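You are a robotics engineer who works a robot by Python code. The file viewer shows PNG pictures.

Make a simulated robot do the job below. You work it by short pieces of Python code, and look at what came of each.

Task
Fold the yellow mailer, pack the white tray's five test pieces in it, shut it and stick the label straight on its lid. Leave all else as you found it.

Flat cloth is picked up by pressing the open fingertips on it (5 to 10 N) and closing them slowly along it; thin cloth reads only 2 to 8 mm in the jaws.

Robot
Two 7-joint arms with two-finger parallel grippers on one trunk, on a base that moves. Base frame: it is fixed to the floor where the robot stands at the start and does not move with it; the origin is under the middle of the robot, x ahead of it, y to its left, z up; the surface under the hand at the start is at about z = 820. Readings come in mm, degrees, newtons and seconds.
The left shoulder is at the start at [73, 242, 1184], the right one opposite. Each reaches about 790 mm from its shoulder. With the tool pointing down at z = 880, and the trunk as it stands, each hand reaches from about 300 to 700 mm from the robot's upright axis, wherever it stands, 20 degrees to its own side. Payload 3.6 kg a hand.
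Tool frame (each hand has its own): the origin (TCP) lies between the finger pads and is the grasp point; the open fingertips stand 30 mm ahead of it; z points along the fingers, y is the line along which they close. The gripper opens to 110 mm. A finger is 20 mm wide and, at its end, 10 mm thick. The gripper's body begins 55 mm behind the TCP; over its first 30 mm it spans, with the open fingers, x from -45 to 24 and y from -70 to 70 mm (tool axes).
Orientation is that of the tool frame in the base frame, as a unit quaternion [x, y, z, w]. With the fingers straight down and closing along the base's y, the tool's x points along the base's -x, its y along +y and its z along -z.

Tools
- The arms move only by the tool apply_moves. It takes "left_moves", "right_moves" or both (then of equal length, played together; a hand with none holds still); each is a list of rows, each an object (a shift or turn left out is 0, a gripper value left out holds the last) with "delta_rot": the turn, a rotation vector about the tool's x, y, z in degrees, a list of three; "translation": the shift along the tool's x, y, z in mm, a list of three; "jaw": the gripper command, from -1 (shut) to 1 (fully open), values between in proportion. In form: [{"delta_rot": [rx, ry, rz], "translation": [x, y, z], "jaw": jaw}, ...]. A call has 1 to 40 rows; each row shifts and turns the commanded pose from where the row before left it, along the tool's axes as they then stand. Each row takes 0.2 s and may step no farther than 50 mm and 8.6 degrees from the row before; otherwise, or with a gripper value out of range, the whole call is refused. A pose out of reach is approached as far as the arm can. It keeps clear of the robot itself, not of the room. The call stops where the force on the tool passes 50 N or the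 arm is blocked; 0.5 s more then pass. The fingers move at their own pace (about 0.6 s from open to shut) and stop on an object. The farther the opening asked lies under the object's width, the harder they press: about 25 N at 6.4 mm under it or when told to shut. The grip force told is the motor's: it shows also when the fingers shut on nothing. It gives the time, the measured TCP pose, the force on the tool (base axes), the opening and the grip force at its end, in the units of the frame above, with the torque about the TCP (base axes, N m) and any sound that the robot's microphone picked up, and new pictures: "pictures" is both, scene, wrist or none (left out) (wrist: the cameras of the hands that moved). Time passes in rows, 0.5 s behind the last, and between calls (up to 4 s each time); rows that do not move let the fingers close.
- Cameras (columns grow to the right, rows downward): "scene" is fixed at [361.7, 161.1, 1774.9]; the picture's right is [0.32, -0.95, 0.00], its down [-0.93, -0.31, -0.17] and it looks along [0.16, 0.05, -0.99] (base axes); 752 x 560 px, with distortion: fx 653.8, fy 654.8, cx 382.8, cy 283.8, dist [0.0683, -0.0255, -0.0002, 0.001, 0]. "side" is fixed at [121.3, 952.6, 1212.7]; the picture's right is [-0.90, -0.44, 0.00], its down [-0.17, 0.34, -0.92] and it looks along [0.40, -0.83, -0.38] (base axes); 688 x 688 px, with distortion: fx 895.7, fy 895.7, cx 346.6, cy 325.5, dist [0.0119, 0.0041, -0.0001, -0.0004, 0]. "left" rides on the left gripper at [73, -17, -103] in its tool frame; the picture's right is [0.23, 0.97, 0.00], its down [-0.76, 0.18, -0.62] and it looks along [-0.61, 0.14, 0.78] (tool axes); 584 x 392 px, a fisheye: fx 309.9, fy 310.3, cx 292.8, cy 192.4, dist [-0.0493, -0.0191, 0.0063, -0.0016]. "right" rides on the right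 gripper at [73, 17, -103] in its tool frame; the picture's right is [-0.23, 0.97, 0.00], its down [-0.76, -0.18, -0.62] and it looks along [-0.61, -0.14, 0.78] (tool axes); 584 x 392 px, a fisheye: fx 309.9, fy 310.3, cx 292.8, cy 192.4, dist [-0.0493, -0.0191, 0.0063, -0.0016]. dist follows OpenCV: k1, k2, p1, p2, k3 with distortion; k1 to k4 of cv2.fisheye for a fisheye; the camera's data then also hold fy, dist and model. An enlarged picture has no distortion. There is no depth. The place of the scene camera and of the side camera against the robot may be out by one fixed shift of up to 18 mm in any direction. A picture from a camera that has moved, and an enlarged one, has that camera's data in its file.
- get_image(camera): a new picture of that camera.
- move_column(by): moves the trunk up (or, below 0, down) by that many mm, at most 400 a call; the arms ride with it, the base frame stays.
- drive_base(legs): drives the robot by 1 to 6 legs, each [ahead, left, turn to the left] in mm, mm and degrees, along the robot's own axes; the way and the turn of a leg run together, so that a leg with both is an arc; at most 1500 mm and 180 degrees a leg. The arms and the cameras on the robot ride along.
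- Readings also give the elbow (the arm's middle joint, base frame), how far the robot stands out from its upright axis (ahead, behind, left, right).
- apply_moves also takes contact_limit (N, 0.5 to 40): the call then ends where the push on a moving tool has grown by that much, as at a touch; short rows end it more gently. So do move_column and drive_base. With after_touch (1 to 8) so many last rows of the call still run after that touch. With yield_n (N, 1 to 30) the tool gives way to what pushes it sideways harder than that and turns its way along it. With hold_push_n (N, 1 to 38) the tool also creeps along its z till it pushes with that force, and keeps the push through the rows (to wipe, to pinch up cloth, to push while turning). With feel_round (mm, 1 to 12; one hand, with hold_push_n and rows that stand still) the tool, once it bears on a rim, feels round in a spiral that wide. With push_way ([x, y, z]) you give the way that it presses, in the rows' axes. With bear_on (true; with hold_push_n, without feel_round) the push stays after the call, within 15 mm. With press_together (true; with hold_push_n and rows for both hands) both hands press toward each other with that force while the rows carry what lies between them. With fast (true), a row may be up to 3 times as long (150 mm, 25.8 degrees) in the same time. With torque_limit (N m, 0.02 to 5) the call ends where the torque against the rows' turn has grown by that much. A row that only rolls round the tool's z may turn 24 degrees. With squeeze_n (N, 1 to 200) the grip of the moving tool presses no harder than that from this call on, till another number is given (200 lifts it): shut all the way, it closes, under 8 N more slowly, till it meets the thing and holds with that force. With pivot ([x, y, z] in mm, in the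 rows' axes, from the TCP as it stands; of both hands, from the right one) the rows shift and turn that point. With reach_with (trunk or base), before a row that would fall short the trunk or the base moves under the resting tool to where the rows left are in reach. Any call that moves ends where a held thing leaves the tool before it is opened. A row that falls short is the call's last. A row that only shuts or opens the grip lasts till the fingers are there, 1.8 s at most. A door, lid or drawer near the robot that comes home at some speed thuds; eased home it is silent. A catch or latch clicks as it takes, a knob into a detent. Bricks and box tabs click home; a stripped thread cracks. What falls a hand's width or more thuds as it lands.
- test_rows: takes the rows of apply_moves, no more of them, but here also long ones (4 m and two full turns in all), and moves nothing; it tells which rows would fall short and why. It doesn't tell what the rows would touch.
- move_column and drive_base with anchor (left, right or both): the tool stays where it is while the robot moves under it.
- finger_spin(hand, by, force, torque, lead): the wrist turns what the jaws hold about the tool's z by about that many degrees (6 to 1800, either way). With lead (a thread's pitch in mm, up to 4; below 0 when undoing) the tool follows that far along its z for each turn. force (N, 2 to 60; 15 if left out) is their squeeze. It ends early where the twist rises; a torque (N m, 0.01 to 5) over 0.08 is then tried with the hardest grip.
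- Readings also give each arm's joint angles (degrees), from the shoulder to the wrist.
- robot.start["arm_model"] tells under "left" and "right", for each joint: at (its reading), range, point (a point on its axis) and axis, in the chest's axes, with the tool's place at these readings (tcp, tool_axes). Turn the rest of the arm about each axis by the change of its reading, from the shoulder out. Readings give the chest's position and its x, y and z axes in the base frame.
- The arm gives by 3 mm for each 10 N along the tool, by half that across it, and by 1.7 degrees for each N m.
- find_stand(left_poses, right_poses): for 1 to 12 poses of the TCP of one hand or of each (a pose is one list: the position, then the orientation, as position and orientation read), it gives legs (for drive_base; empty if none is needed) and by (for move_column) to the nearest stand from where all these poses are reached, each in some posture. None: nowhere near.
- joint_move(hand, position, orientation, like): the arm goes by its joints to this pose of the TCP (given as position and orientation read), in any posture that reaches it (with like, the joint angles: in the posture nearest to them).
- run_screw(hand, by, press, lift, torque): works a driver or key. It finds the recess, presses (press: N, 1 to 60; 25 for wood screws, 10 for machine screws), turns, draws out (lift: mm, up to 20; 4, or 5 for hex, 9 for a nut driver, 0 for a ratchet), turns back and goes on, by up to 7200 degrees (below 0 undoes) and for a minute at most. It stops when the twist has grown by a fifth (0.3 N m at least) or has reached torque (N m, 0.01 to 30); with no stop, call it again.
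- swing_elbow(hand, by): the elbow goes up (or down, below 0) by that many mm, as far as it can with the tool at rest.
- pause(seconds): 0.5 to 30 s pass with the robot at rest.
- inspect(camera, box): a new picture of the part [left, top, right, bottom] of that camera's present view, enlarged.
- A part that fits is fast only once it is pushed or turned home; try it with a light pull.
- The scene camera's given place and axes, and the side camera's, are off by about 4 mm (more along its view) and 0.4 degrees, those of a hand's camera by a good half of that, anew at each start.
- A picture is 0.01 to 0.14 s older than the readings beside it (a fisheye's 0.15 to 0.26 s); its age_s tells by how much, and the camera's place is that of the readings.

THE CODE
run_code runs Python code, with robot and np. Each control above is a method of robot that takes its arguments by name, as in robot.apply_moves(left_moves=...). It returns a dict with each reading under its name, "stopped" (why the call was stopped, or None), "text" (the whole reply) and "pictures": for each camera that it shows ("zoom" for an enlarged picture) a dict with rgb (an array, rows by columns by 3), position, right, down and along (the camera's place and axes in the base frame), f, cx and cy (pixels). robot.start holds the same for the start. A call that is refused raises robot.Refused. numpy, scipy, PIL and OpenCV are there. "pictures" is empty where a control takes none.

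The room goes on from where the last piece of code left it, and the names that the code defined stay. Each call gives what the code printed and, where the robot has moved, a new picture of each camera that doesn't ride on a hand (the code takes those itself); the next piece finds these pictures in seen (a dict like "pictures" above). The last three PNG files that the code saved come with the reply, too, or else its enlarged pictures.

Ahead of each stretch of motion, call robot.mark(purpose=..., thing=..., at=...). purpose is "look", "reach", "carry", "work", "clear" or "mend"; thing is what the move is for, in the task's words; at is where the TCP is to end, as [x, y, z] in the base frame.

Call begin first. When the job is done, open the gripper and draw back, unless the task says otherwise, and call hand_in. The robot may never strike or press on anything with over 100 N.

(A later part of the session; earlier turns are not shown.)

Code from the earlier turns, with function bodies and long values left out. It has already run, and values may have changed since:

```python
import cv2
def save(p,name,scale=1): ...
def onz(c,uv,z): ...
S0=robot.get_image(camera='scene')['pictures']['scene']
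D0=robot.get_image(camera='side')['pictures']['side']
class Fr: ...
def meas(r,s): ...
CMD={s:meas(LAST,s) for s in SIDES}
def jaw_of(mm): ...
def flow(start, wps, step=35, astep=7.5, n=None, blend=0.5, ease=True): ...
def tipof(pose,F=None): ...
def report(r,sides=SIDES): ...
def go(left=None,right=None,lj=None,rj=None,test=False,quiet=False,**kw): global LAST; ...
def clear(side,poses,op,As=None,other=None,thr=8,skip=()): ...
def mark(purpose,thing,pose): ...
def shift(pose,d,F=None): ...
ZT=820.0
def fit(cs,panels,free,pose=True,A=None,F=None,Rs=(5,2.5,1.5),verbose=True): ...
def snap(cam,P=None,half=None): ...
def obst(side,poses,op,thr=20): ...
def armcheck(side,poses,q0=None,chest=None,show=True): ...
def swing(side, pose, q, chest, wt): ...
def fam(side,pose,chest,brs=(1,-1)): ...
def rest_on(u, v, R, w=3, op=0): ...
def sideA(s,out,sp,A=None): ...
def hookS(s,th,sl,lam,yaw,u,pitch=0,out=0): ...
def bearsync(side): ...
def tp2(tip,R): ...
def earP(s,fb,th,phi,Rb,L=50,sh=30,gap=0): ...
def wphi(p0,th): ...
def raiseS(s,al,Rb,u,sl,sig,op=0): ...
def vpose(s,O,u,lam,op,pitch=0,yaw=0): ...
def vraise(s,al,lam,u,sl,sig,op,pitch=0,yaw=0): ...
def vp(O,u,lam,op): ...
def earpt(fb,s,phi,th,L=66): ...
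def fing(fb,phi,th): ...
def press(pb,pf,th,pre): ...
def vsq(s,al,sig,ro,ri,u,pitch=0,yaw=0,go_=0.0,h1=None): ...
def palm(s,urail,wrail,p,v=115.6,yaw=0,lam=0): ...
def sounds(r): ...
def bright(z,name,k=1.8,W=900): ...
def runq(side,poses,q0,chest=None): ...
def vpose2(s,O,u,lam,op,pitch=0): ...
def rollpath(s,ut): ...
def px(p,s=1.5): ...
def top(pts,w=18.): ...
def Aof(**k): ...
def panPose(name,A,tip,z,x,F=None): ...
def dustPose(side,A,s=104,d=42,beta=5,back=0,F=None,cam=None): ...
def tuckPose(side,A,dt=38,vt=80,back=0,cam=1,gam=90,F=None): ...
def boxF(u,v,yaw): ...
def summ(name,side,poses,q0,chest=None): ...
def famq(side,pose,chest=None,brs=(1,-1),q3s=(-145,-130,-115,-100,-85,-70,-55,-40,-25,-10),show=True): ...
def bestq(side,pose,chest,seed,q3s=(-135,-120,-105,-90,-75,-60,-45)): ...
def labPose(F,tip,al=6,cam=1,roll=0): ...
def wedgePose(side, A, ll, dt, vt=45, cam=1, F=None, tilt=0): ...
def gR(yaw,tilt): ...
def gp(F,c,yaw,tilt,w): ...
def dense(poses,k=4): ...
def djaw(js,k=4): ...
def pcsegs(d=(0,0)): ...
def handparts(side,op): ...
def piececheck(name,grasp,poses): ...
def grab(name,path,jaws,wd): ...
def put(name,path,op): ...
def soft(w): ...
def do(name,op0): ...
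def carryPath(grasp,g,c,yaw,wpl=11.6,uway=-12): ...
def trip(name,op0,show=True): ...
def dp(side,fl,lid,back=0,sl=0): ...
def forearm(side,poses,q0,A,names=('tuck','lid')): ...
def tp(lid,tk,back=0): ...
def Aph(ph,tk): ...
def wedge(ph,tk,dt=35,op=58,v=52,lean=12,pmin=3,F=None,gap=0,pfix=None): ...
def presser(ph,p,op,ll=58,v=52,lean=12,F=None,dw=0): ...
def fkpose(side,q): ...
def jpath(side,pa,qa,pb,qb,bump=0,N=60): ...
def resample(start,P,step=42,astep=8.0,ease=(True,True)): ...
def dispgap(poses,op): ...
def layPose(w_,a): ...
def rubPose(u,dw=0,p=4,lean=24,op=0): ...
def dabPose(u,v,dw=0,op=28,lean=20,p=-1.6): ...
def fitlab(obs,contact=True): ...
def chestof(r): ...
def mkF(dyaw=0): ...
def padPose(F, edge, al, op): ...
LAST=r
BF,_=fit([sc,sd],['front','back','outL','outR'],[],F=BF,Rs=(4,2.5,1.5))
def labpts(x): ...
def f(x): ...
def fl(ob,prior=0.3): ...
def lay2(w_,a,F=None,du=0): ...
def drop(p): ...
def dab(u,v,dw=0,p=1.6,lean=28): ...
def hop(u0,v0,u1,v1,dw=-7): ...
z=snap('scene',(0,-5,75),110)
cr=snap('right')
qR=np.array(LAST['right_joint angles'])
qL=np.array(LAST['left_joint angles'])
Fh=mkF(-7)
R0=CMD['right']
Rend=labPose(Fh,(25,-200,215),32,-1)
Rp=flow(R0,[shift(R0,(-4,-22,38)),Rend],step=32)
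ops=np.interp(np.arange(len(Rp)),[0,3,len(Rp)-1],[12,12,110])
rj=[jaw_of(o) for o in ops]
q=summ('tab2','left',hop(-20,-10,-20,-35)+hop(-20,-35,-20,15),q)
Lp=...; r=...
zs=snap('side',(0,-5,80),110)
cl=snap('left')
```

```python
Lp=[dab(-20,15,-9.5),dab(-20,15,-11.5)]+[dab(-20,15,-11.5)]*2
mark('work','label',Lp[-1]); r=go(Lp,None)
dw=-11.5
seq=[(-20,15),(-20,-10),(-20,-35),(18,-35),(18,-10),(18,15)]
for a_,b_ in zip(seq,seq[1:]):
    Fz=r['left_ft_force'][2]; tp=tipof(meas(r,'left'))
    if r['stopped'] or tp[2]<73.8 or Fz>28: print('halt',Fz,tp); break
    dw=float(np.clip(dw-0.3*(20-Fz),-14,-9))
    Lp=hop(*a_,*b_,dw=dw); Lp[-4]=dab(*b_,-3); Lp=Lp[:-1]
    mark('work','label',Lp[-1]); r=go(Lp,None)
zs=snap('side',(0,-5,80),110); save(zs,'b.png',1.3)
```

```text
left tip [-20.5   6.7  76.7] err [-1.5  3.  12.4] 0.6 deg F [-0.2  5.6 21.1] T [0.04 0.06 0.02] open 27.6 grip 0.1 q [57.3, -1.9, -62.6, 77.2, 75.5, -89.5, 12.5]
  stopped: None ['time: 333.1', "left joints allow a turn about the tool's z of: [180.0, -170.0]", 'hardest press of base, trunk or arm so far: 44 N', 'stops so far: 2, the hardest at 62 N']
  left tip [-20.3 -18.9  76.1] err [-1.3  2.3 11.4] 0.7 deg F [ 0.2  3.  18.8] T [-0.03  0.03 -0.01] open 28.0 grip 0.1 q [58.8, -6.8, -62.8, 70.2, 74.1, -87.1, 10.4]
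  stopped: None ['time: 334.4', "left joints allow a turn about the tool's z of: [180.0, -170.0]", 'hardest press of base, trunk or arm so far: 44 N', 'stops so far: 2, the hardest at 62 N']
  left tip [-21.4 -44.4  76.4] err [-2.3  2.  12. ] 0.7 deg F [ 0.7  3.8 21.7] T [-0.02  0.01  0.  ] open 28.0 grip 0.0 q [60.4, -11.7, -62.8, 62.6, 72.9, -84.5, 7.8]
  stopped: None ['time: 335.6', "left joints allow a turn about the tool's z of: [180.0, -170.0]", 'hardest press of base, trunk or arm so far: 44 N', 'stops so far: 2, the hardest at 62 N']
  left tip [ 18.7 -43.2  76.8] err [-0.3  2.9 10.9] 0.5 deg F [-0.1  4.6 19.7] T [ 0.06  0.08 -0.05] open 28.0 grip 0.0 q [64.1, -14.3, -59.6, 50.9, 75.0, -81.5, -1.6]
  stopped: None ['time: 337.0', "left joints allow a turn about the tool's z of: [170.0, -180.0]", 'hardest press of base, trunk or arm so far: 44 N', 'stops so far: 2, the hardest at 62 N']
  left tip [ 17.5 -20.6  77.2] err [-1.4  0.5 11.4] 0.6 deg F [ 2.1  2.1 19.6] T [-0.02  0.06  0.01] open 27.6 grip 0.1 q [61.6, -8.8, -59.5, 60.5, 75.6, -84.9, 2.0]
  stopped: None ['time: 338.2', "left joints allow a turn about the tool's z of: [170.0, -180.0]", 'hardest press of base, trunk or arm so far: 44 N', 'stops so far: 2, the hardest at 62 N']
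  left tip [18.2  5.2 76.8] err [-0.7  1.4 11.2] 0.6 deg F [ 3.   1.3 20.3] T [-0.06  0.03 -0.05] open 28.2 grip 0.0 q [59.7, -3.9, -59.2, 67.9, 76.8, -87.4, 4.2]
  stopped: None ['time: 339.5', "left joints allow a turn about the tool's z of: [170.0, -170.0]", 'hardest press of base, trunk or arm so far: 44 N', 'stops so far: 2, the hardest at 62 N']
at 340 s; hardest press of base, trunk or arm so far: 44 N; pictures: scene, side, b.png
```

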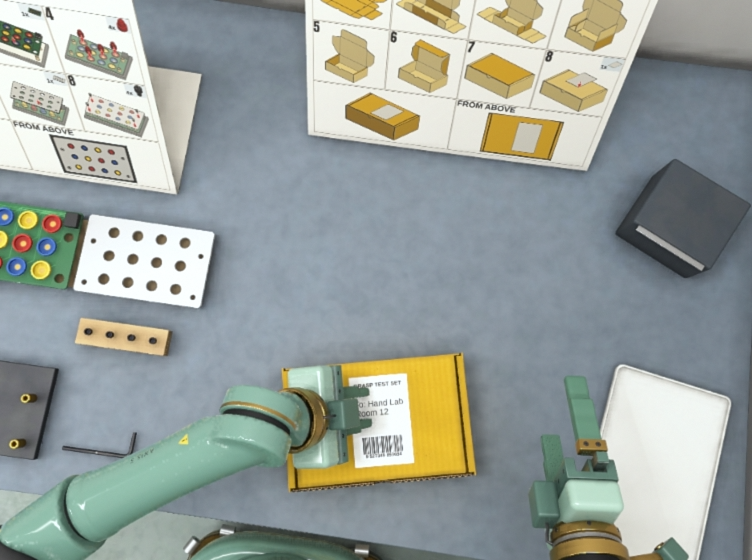

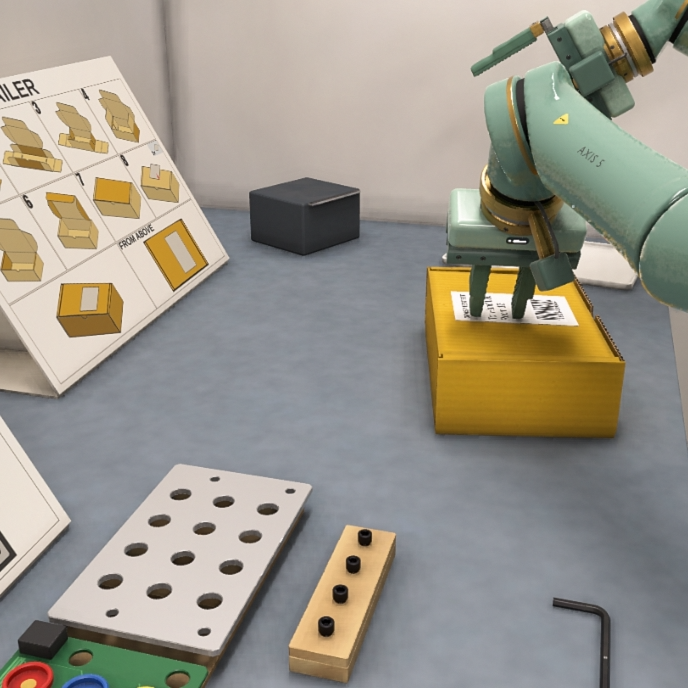

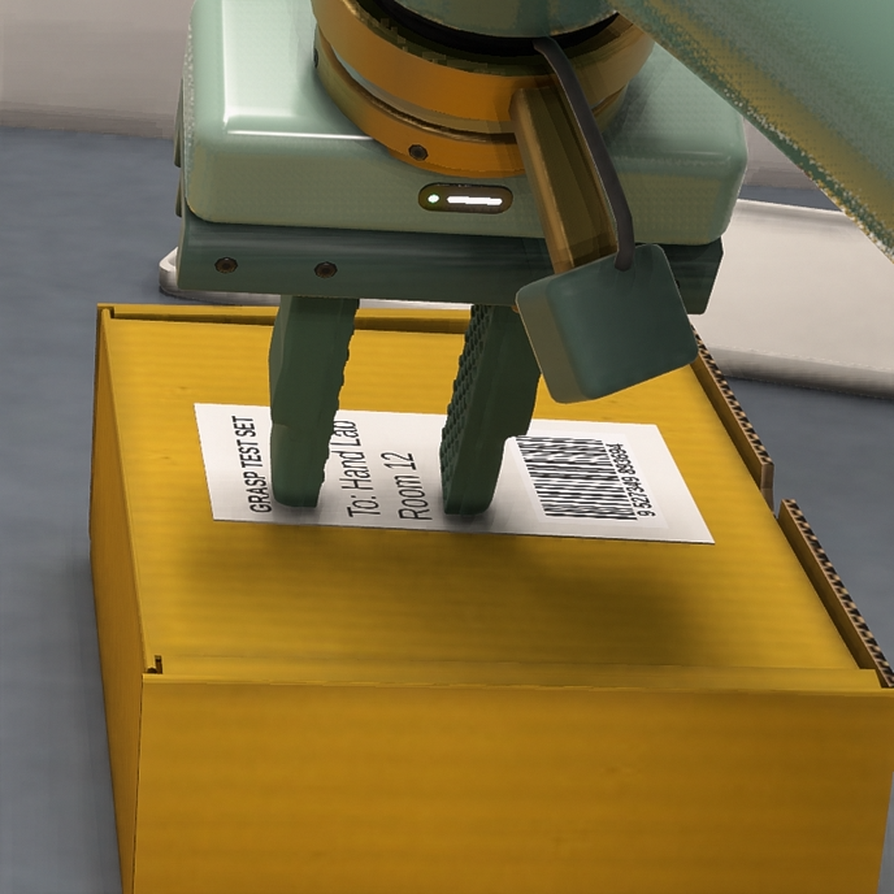

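```python
qL=np.array(LAST['left_joint angles'])
Lend=dab(20,190,150,p=5,lean=20)
Lp=[dab(18,15,2)]+flow(dab(18,15,2),[dab(18,25,50),Lend],step=38)
ops=np.interp(np.arange(len(Lp)),[0,1,len(Lp)-2],[28,28,110]); lj=[jaw_of(o) for o in ops]
summ('out','left',Lp,qL); obst('left',Lp,110)
mark('clear','label',Lp[-1]); r=go(Lp,None,lj)
z=snap('scene',(0,-5,75),110); save(z,'a.png',1.3)
zs=snap('side',(0,-5,50),140); save(zs,'b.png',1.3)
cr=snap('right'); cl=snap('left'); save(np.vstack([cl['rgb'],cr['rgb']]),'c.png',1.4)
```

```text
out        left  n 9 margin   19 wall  999 table  172 err 0.000 maxstep   7 elbow w 327 end [  78.   26.  -62.  105.  111. -113.   31.]
obst left {}
  left tip [ 17.3 180.4 226.9] err [-3.4  0.3  1.3] 0.1 deg F [-0.6  0.5  0.4] T [ 0.    0.01 -0.02] open 109.9 grip 0.1 q [74.8, 24.6, -58.6, 105.6, 111.5, -116.9, 32.8]
  stopped: None ['time: 341.8', "left joints allow a turn about the tool's z of: [220.0, -150.0]", 'hardest press of base, trunk or arm so far: 44 N', 'stops so far: 2, the hardest at 62 N']
at 342 s; hardest press of base, trunk or arm so far: 44 N; pictures: scene, side, a.png, b.png, c.png
```

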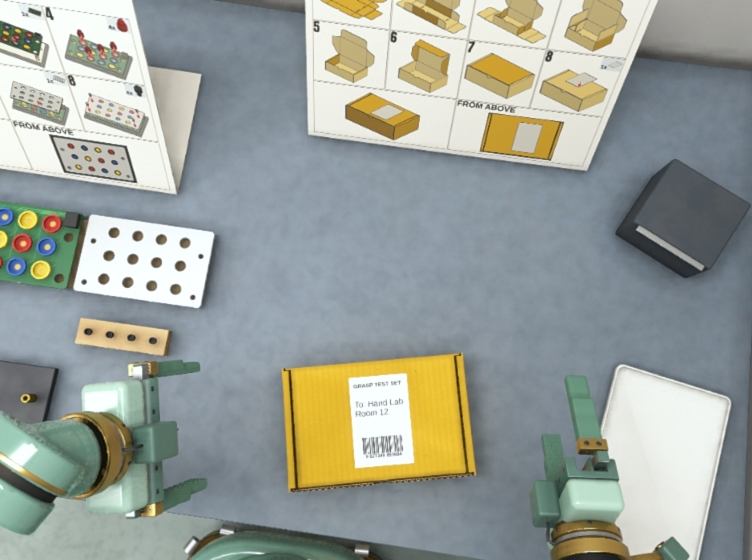

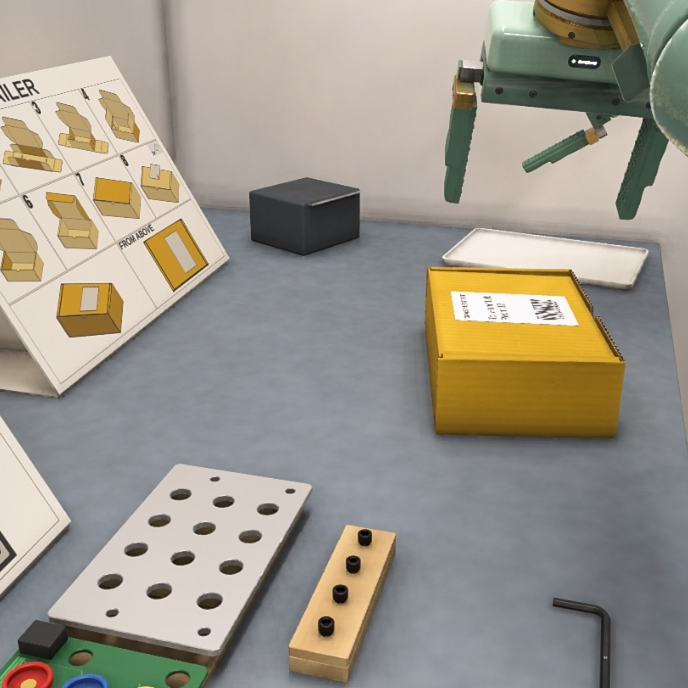

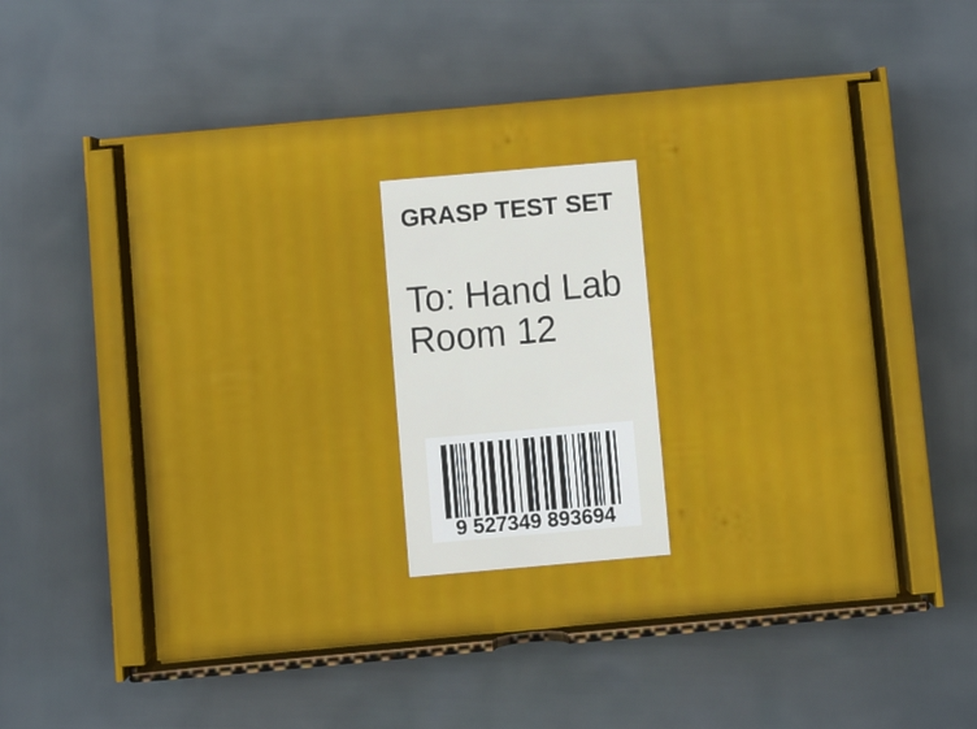

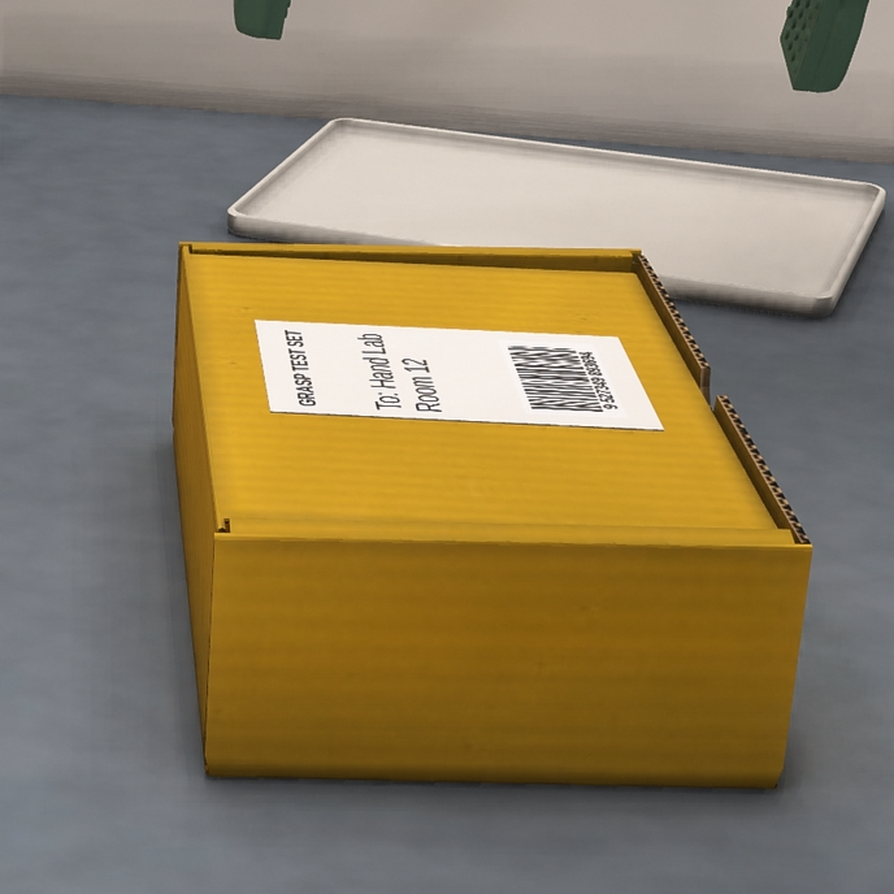

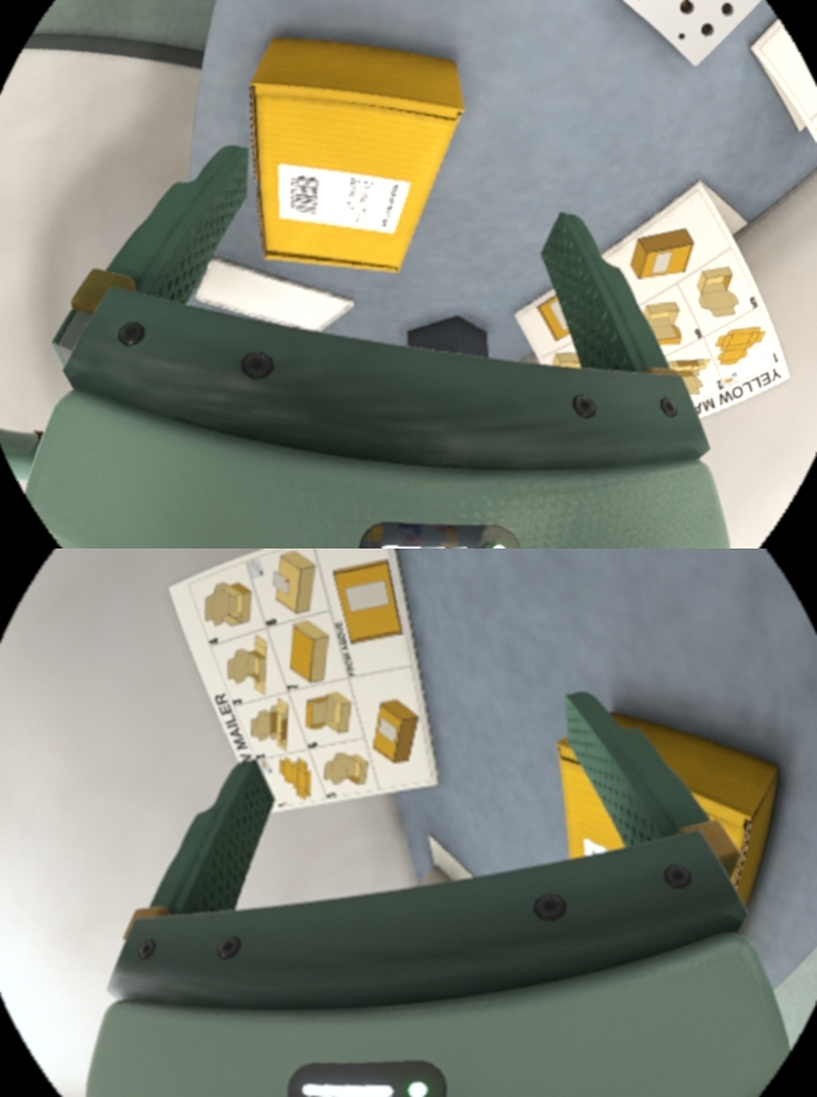

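```python
sc=snap('scene'); sd=snap('side'); cl=snap('left'); z=snap('scene',(0,-5,75),110); zs=snap('side',(0,-5,50),140)
F2,A2=fit([sc,sd,cl,z,zs],['front','back','outL','outR'],['front','back'],F=Fr(BF.P((2,-6,0)),BF.yaw),Rs=(5,2.5,1.5))
rgb=z['rgb'].astype(int); m=((rgb.min(2)>150)&(np.ptp(rgb,axis=2)<40)).astype(np.uint8)
cn=max(cv2.findContours(m,cv2.RETR_EXTERNAL,cv2.CHAIN_APPROX_NONE)[0],key=cv2.contourArea)[:,0].astype(float)
Pl=F2.inv(onz(z,cn,ZT+73))[:,:2].astype(np.float32); print('label rect',cv2.minAreaRect(Pl), Pl.min(0),Pl.max(0))
save(np.hstack([S0['rgb'],sc['rgb']]),'a.png',1.1); save(np.hstack([D0['rgb'],sd['rgb']]),'b.png',1.1)
save(snap('side',(-70,0,70),45),'c.png',1.2)
```

```text
fit n {'front': 136, 'back': 0, 'outL': 90, 'outR': 65} med 0.41 d [-1.54 -1.85 -0.05] {'front': np.float64(90.6), 'back': np.float64(90.5)} yaw 23.50
label rect ((-0.24750518798828125, -6.88092041015625), (75.93572235107422, 113.67720031738281), 89.81815338134766) [-57.175533 -45.024998] [56.691875 31.135313]
at 342 s; hardest press of base, trunk or arm so far: 44 N; pictures: a.png, b.png, c.png
```

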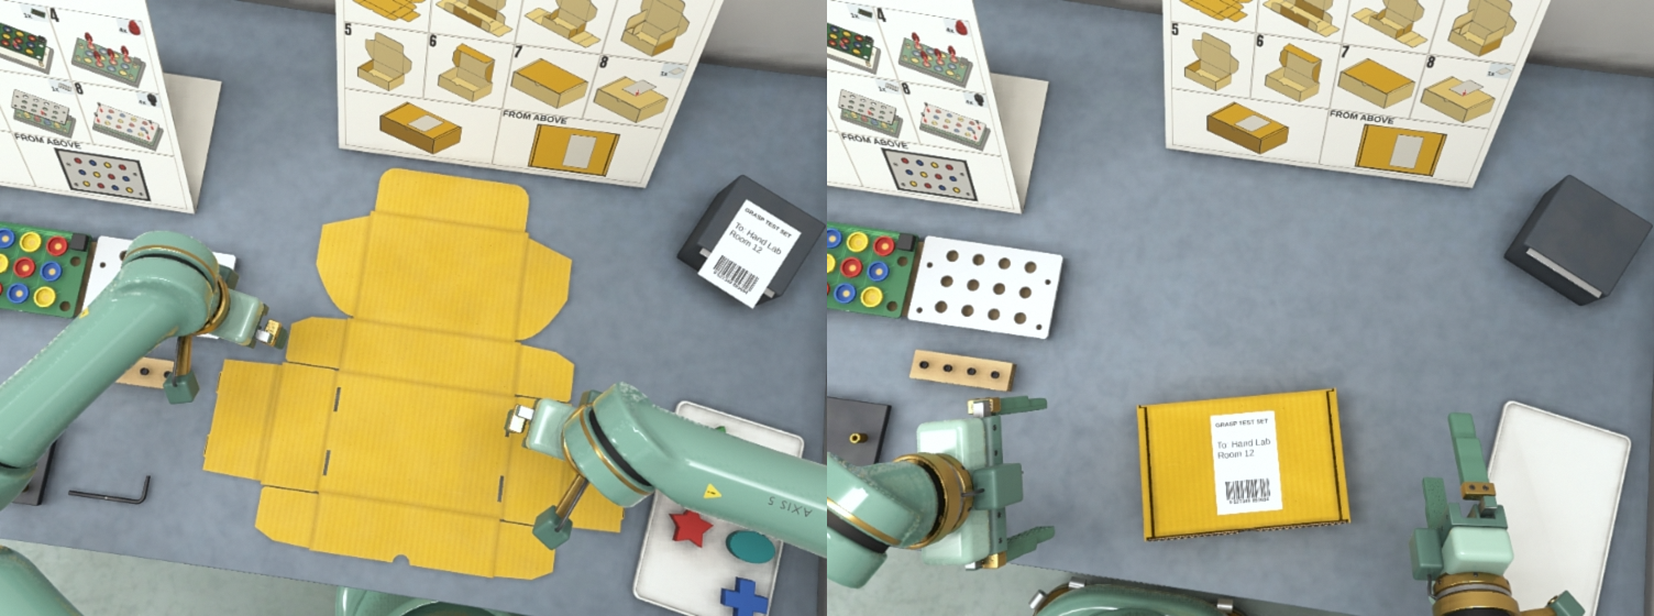

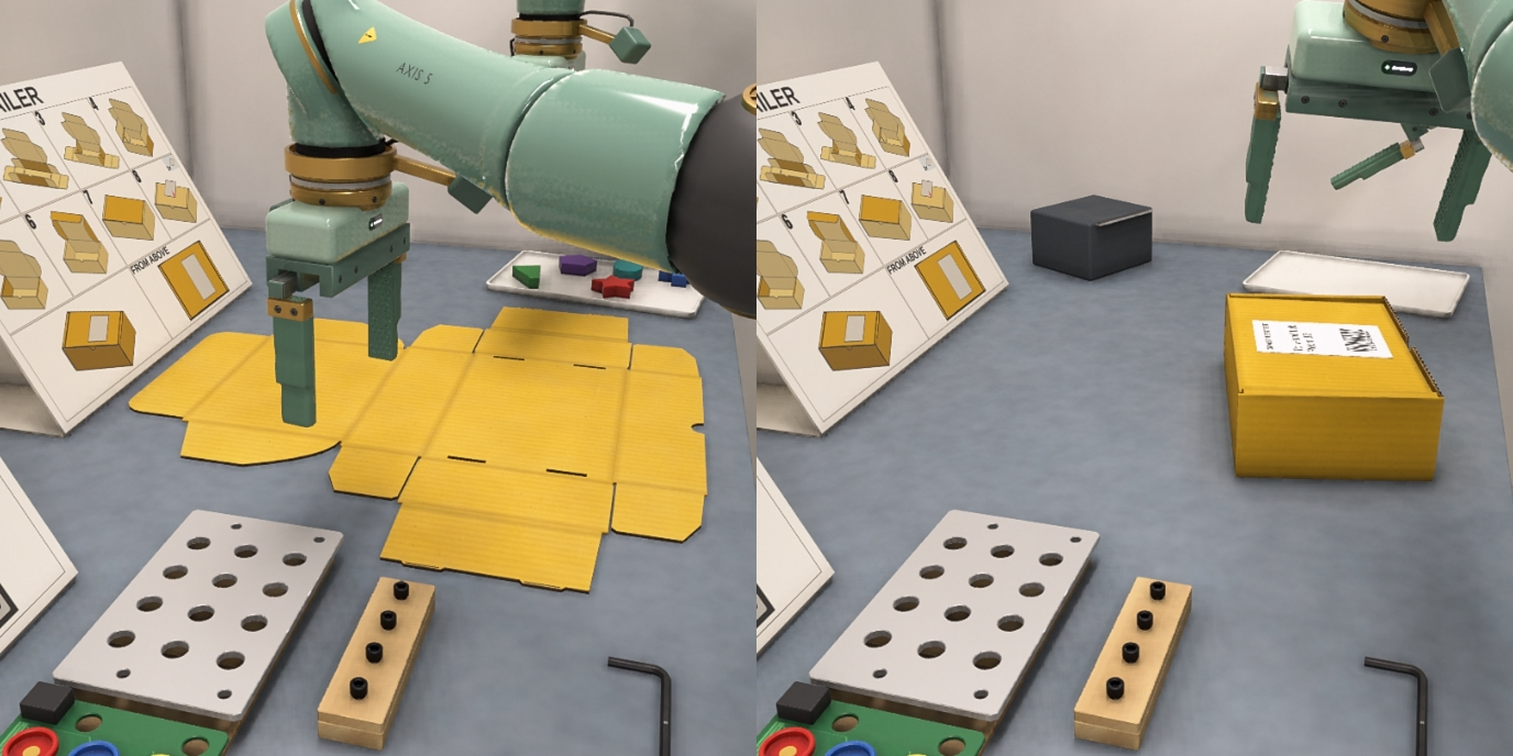

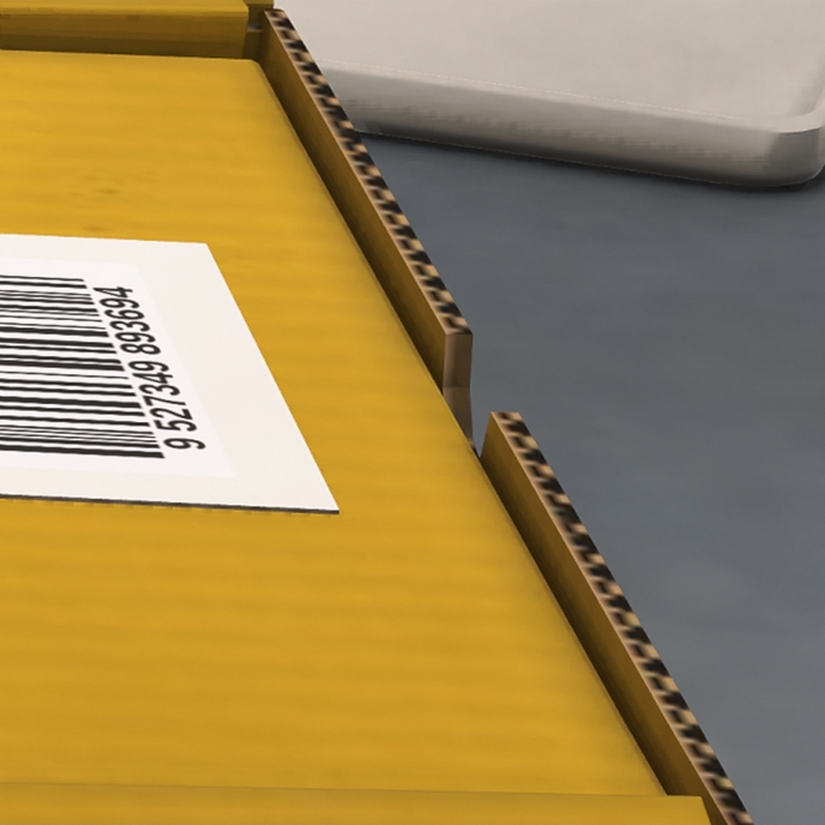

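Request:
hand_in()

```text
Handed in.
```

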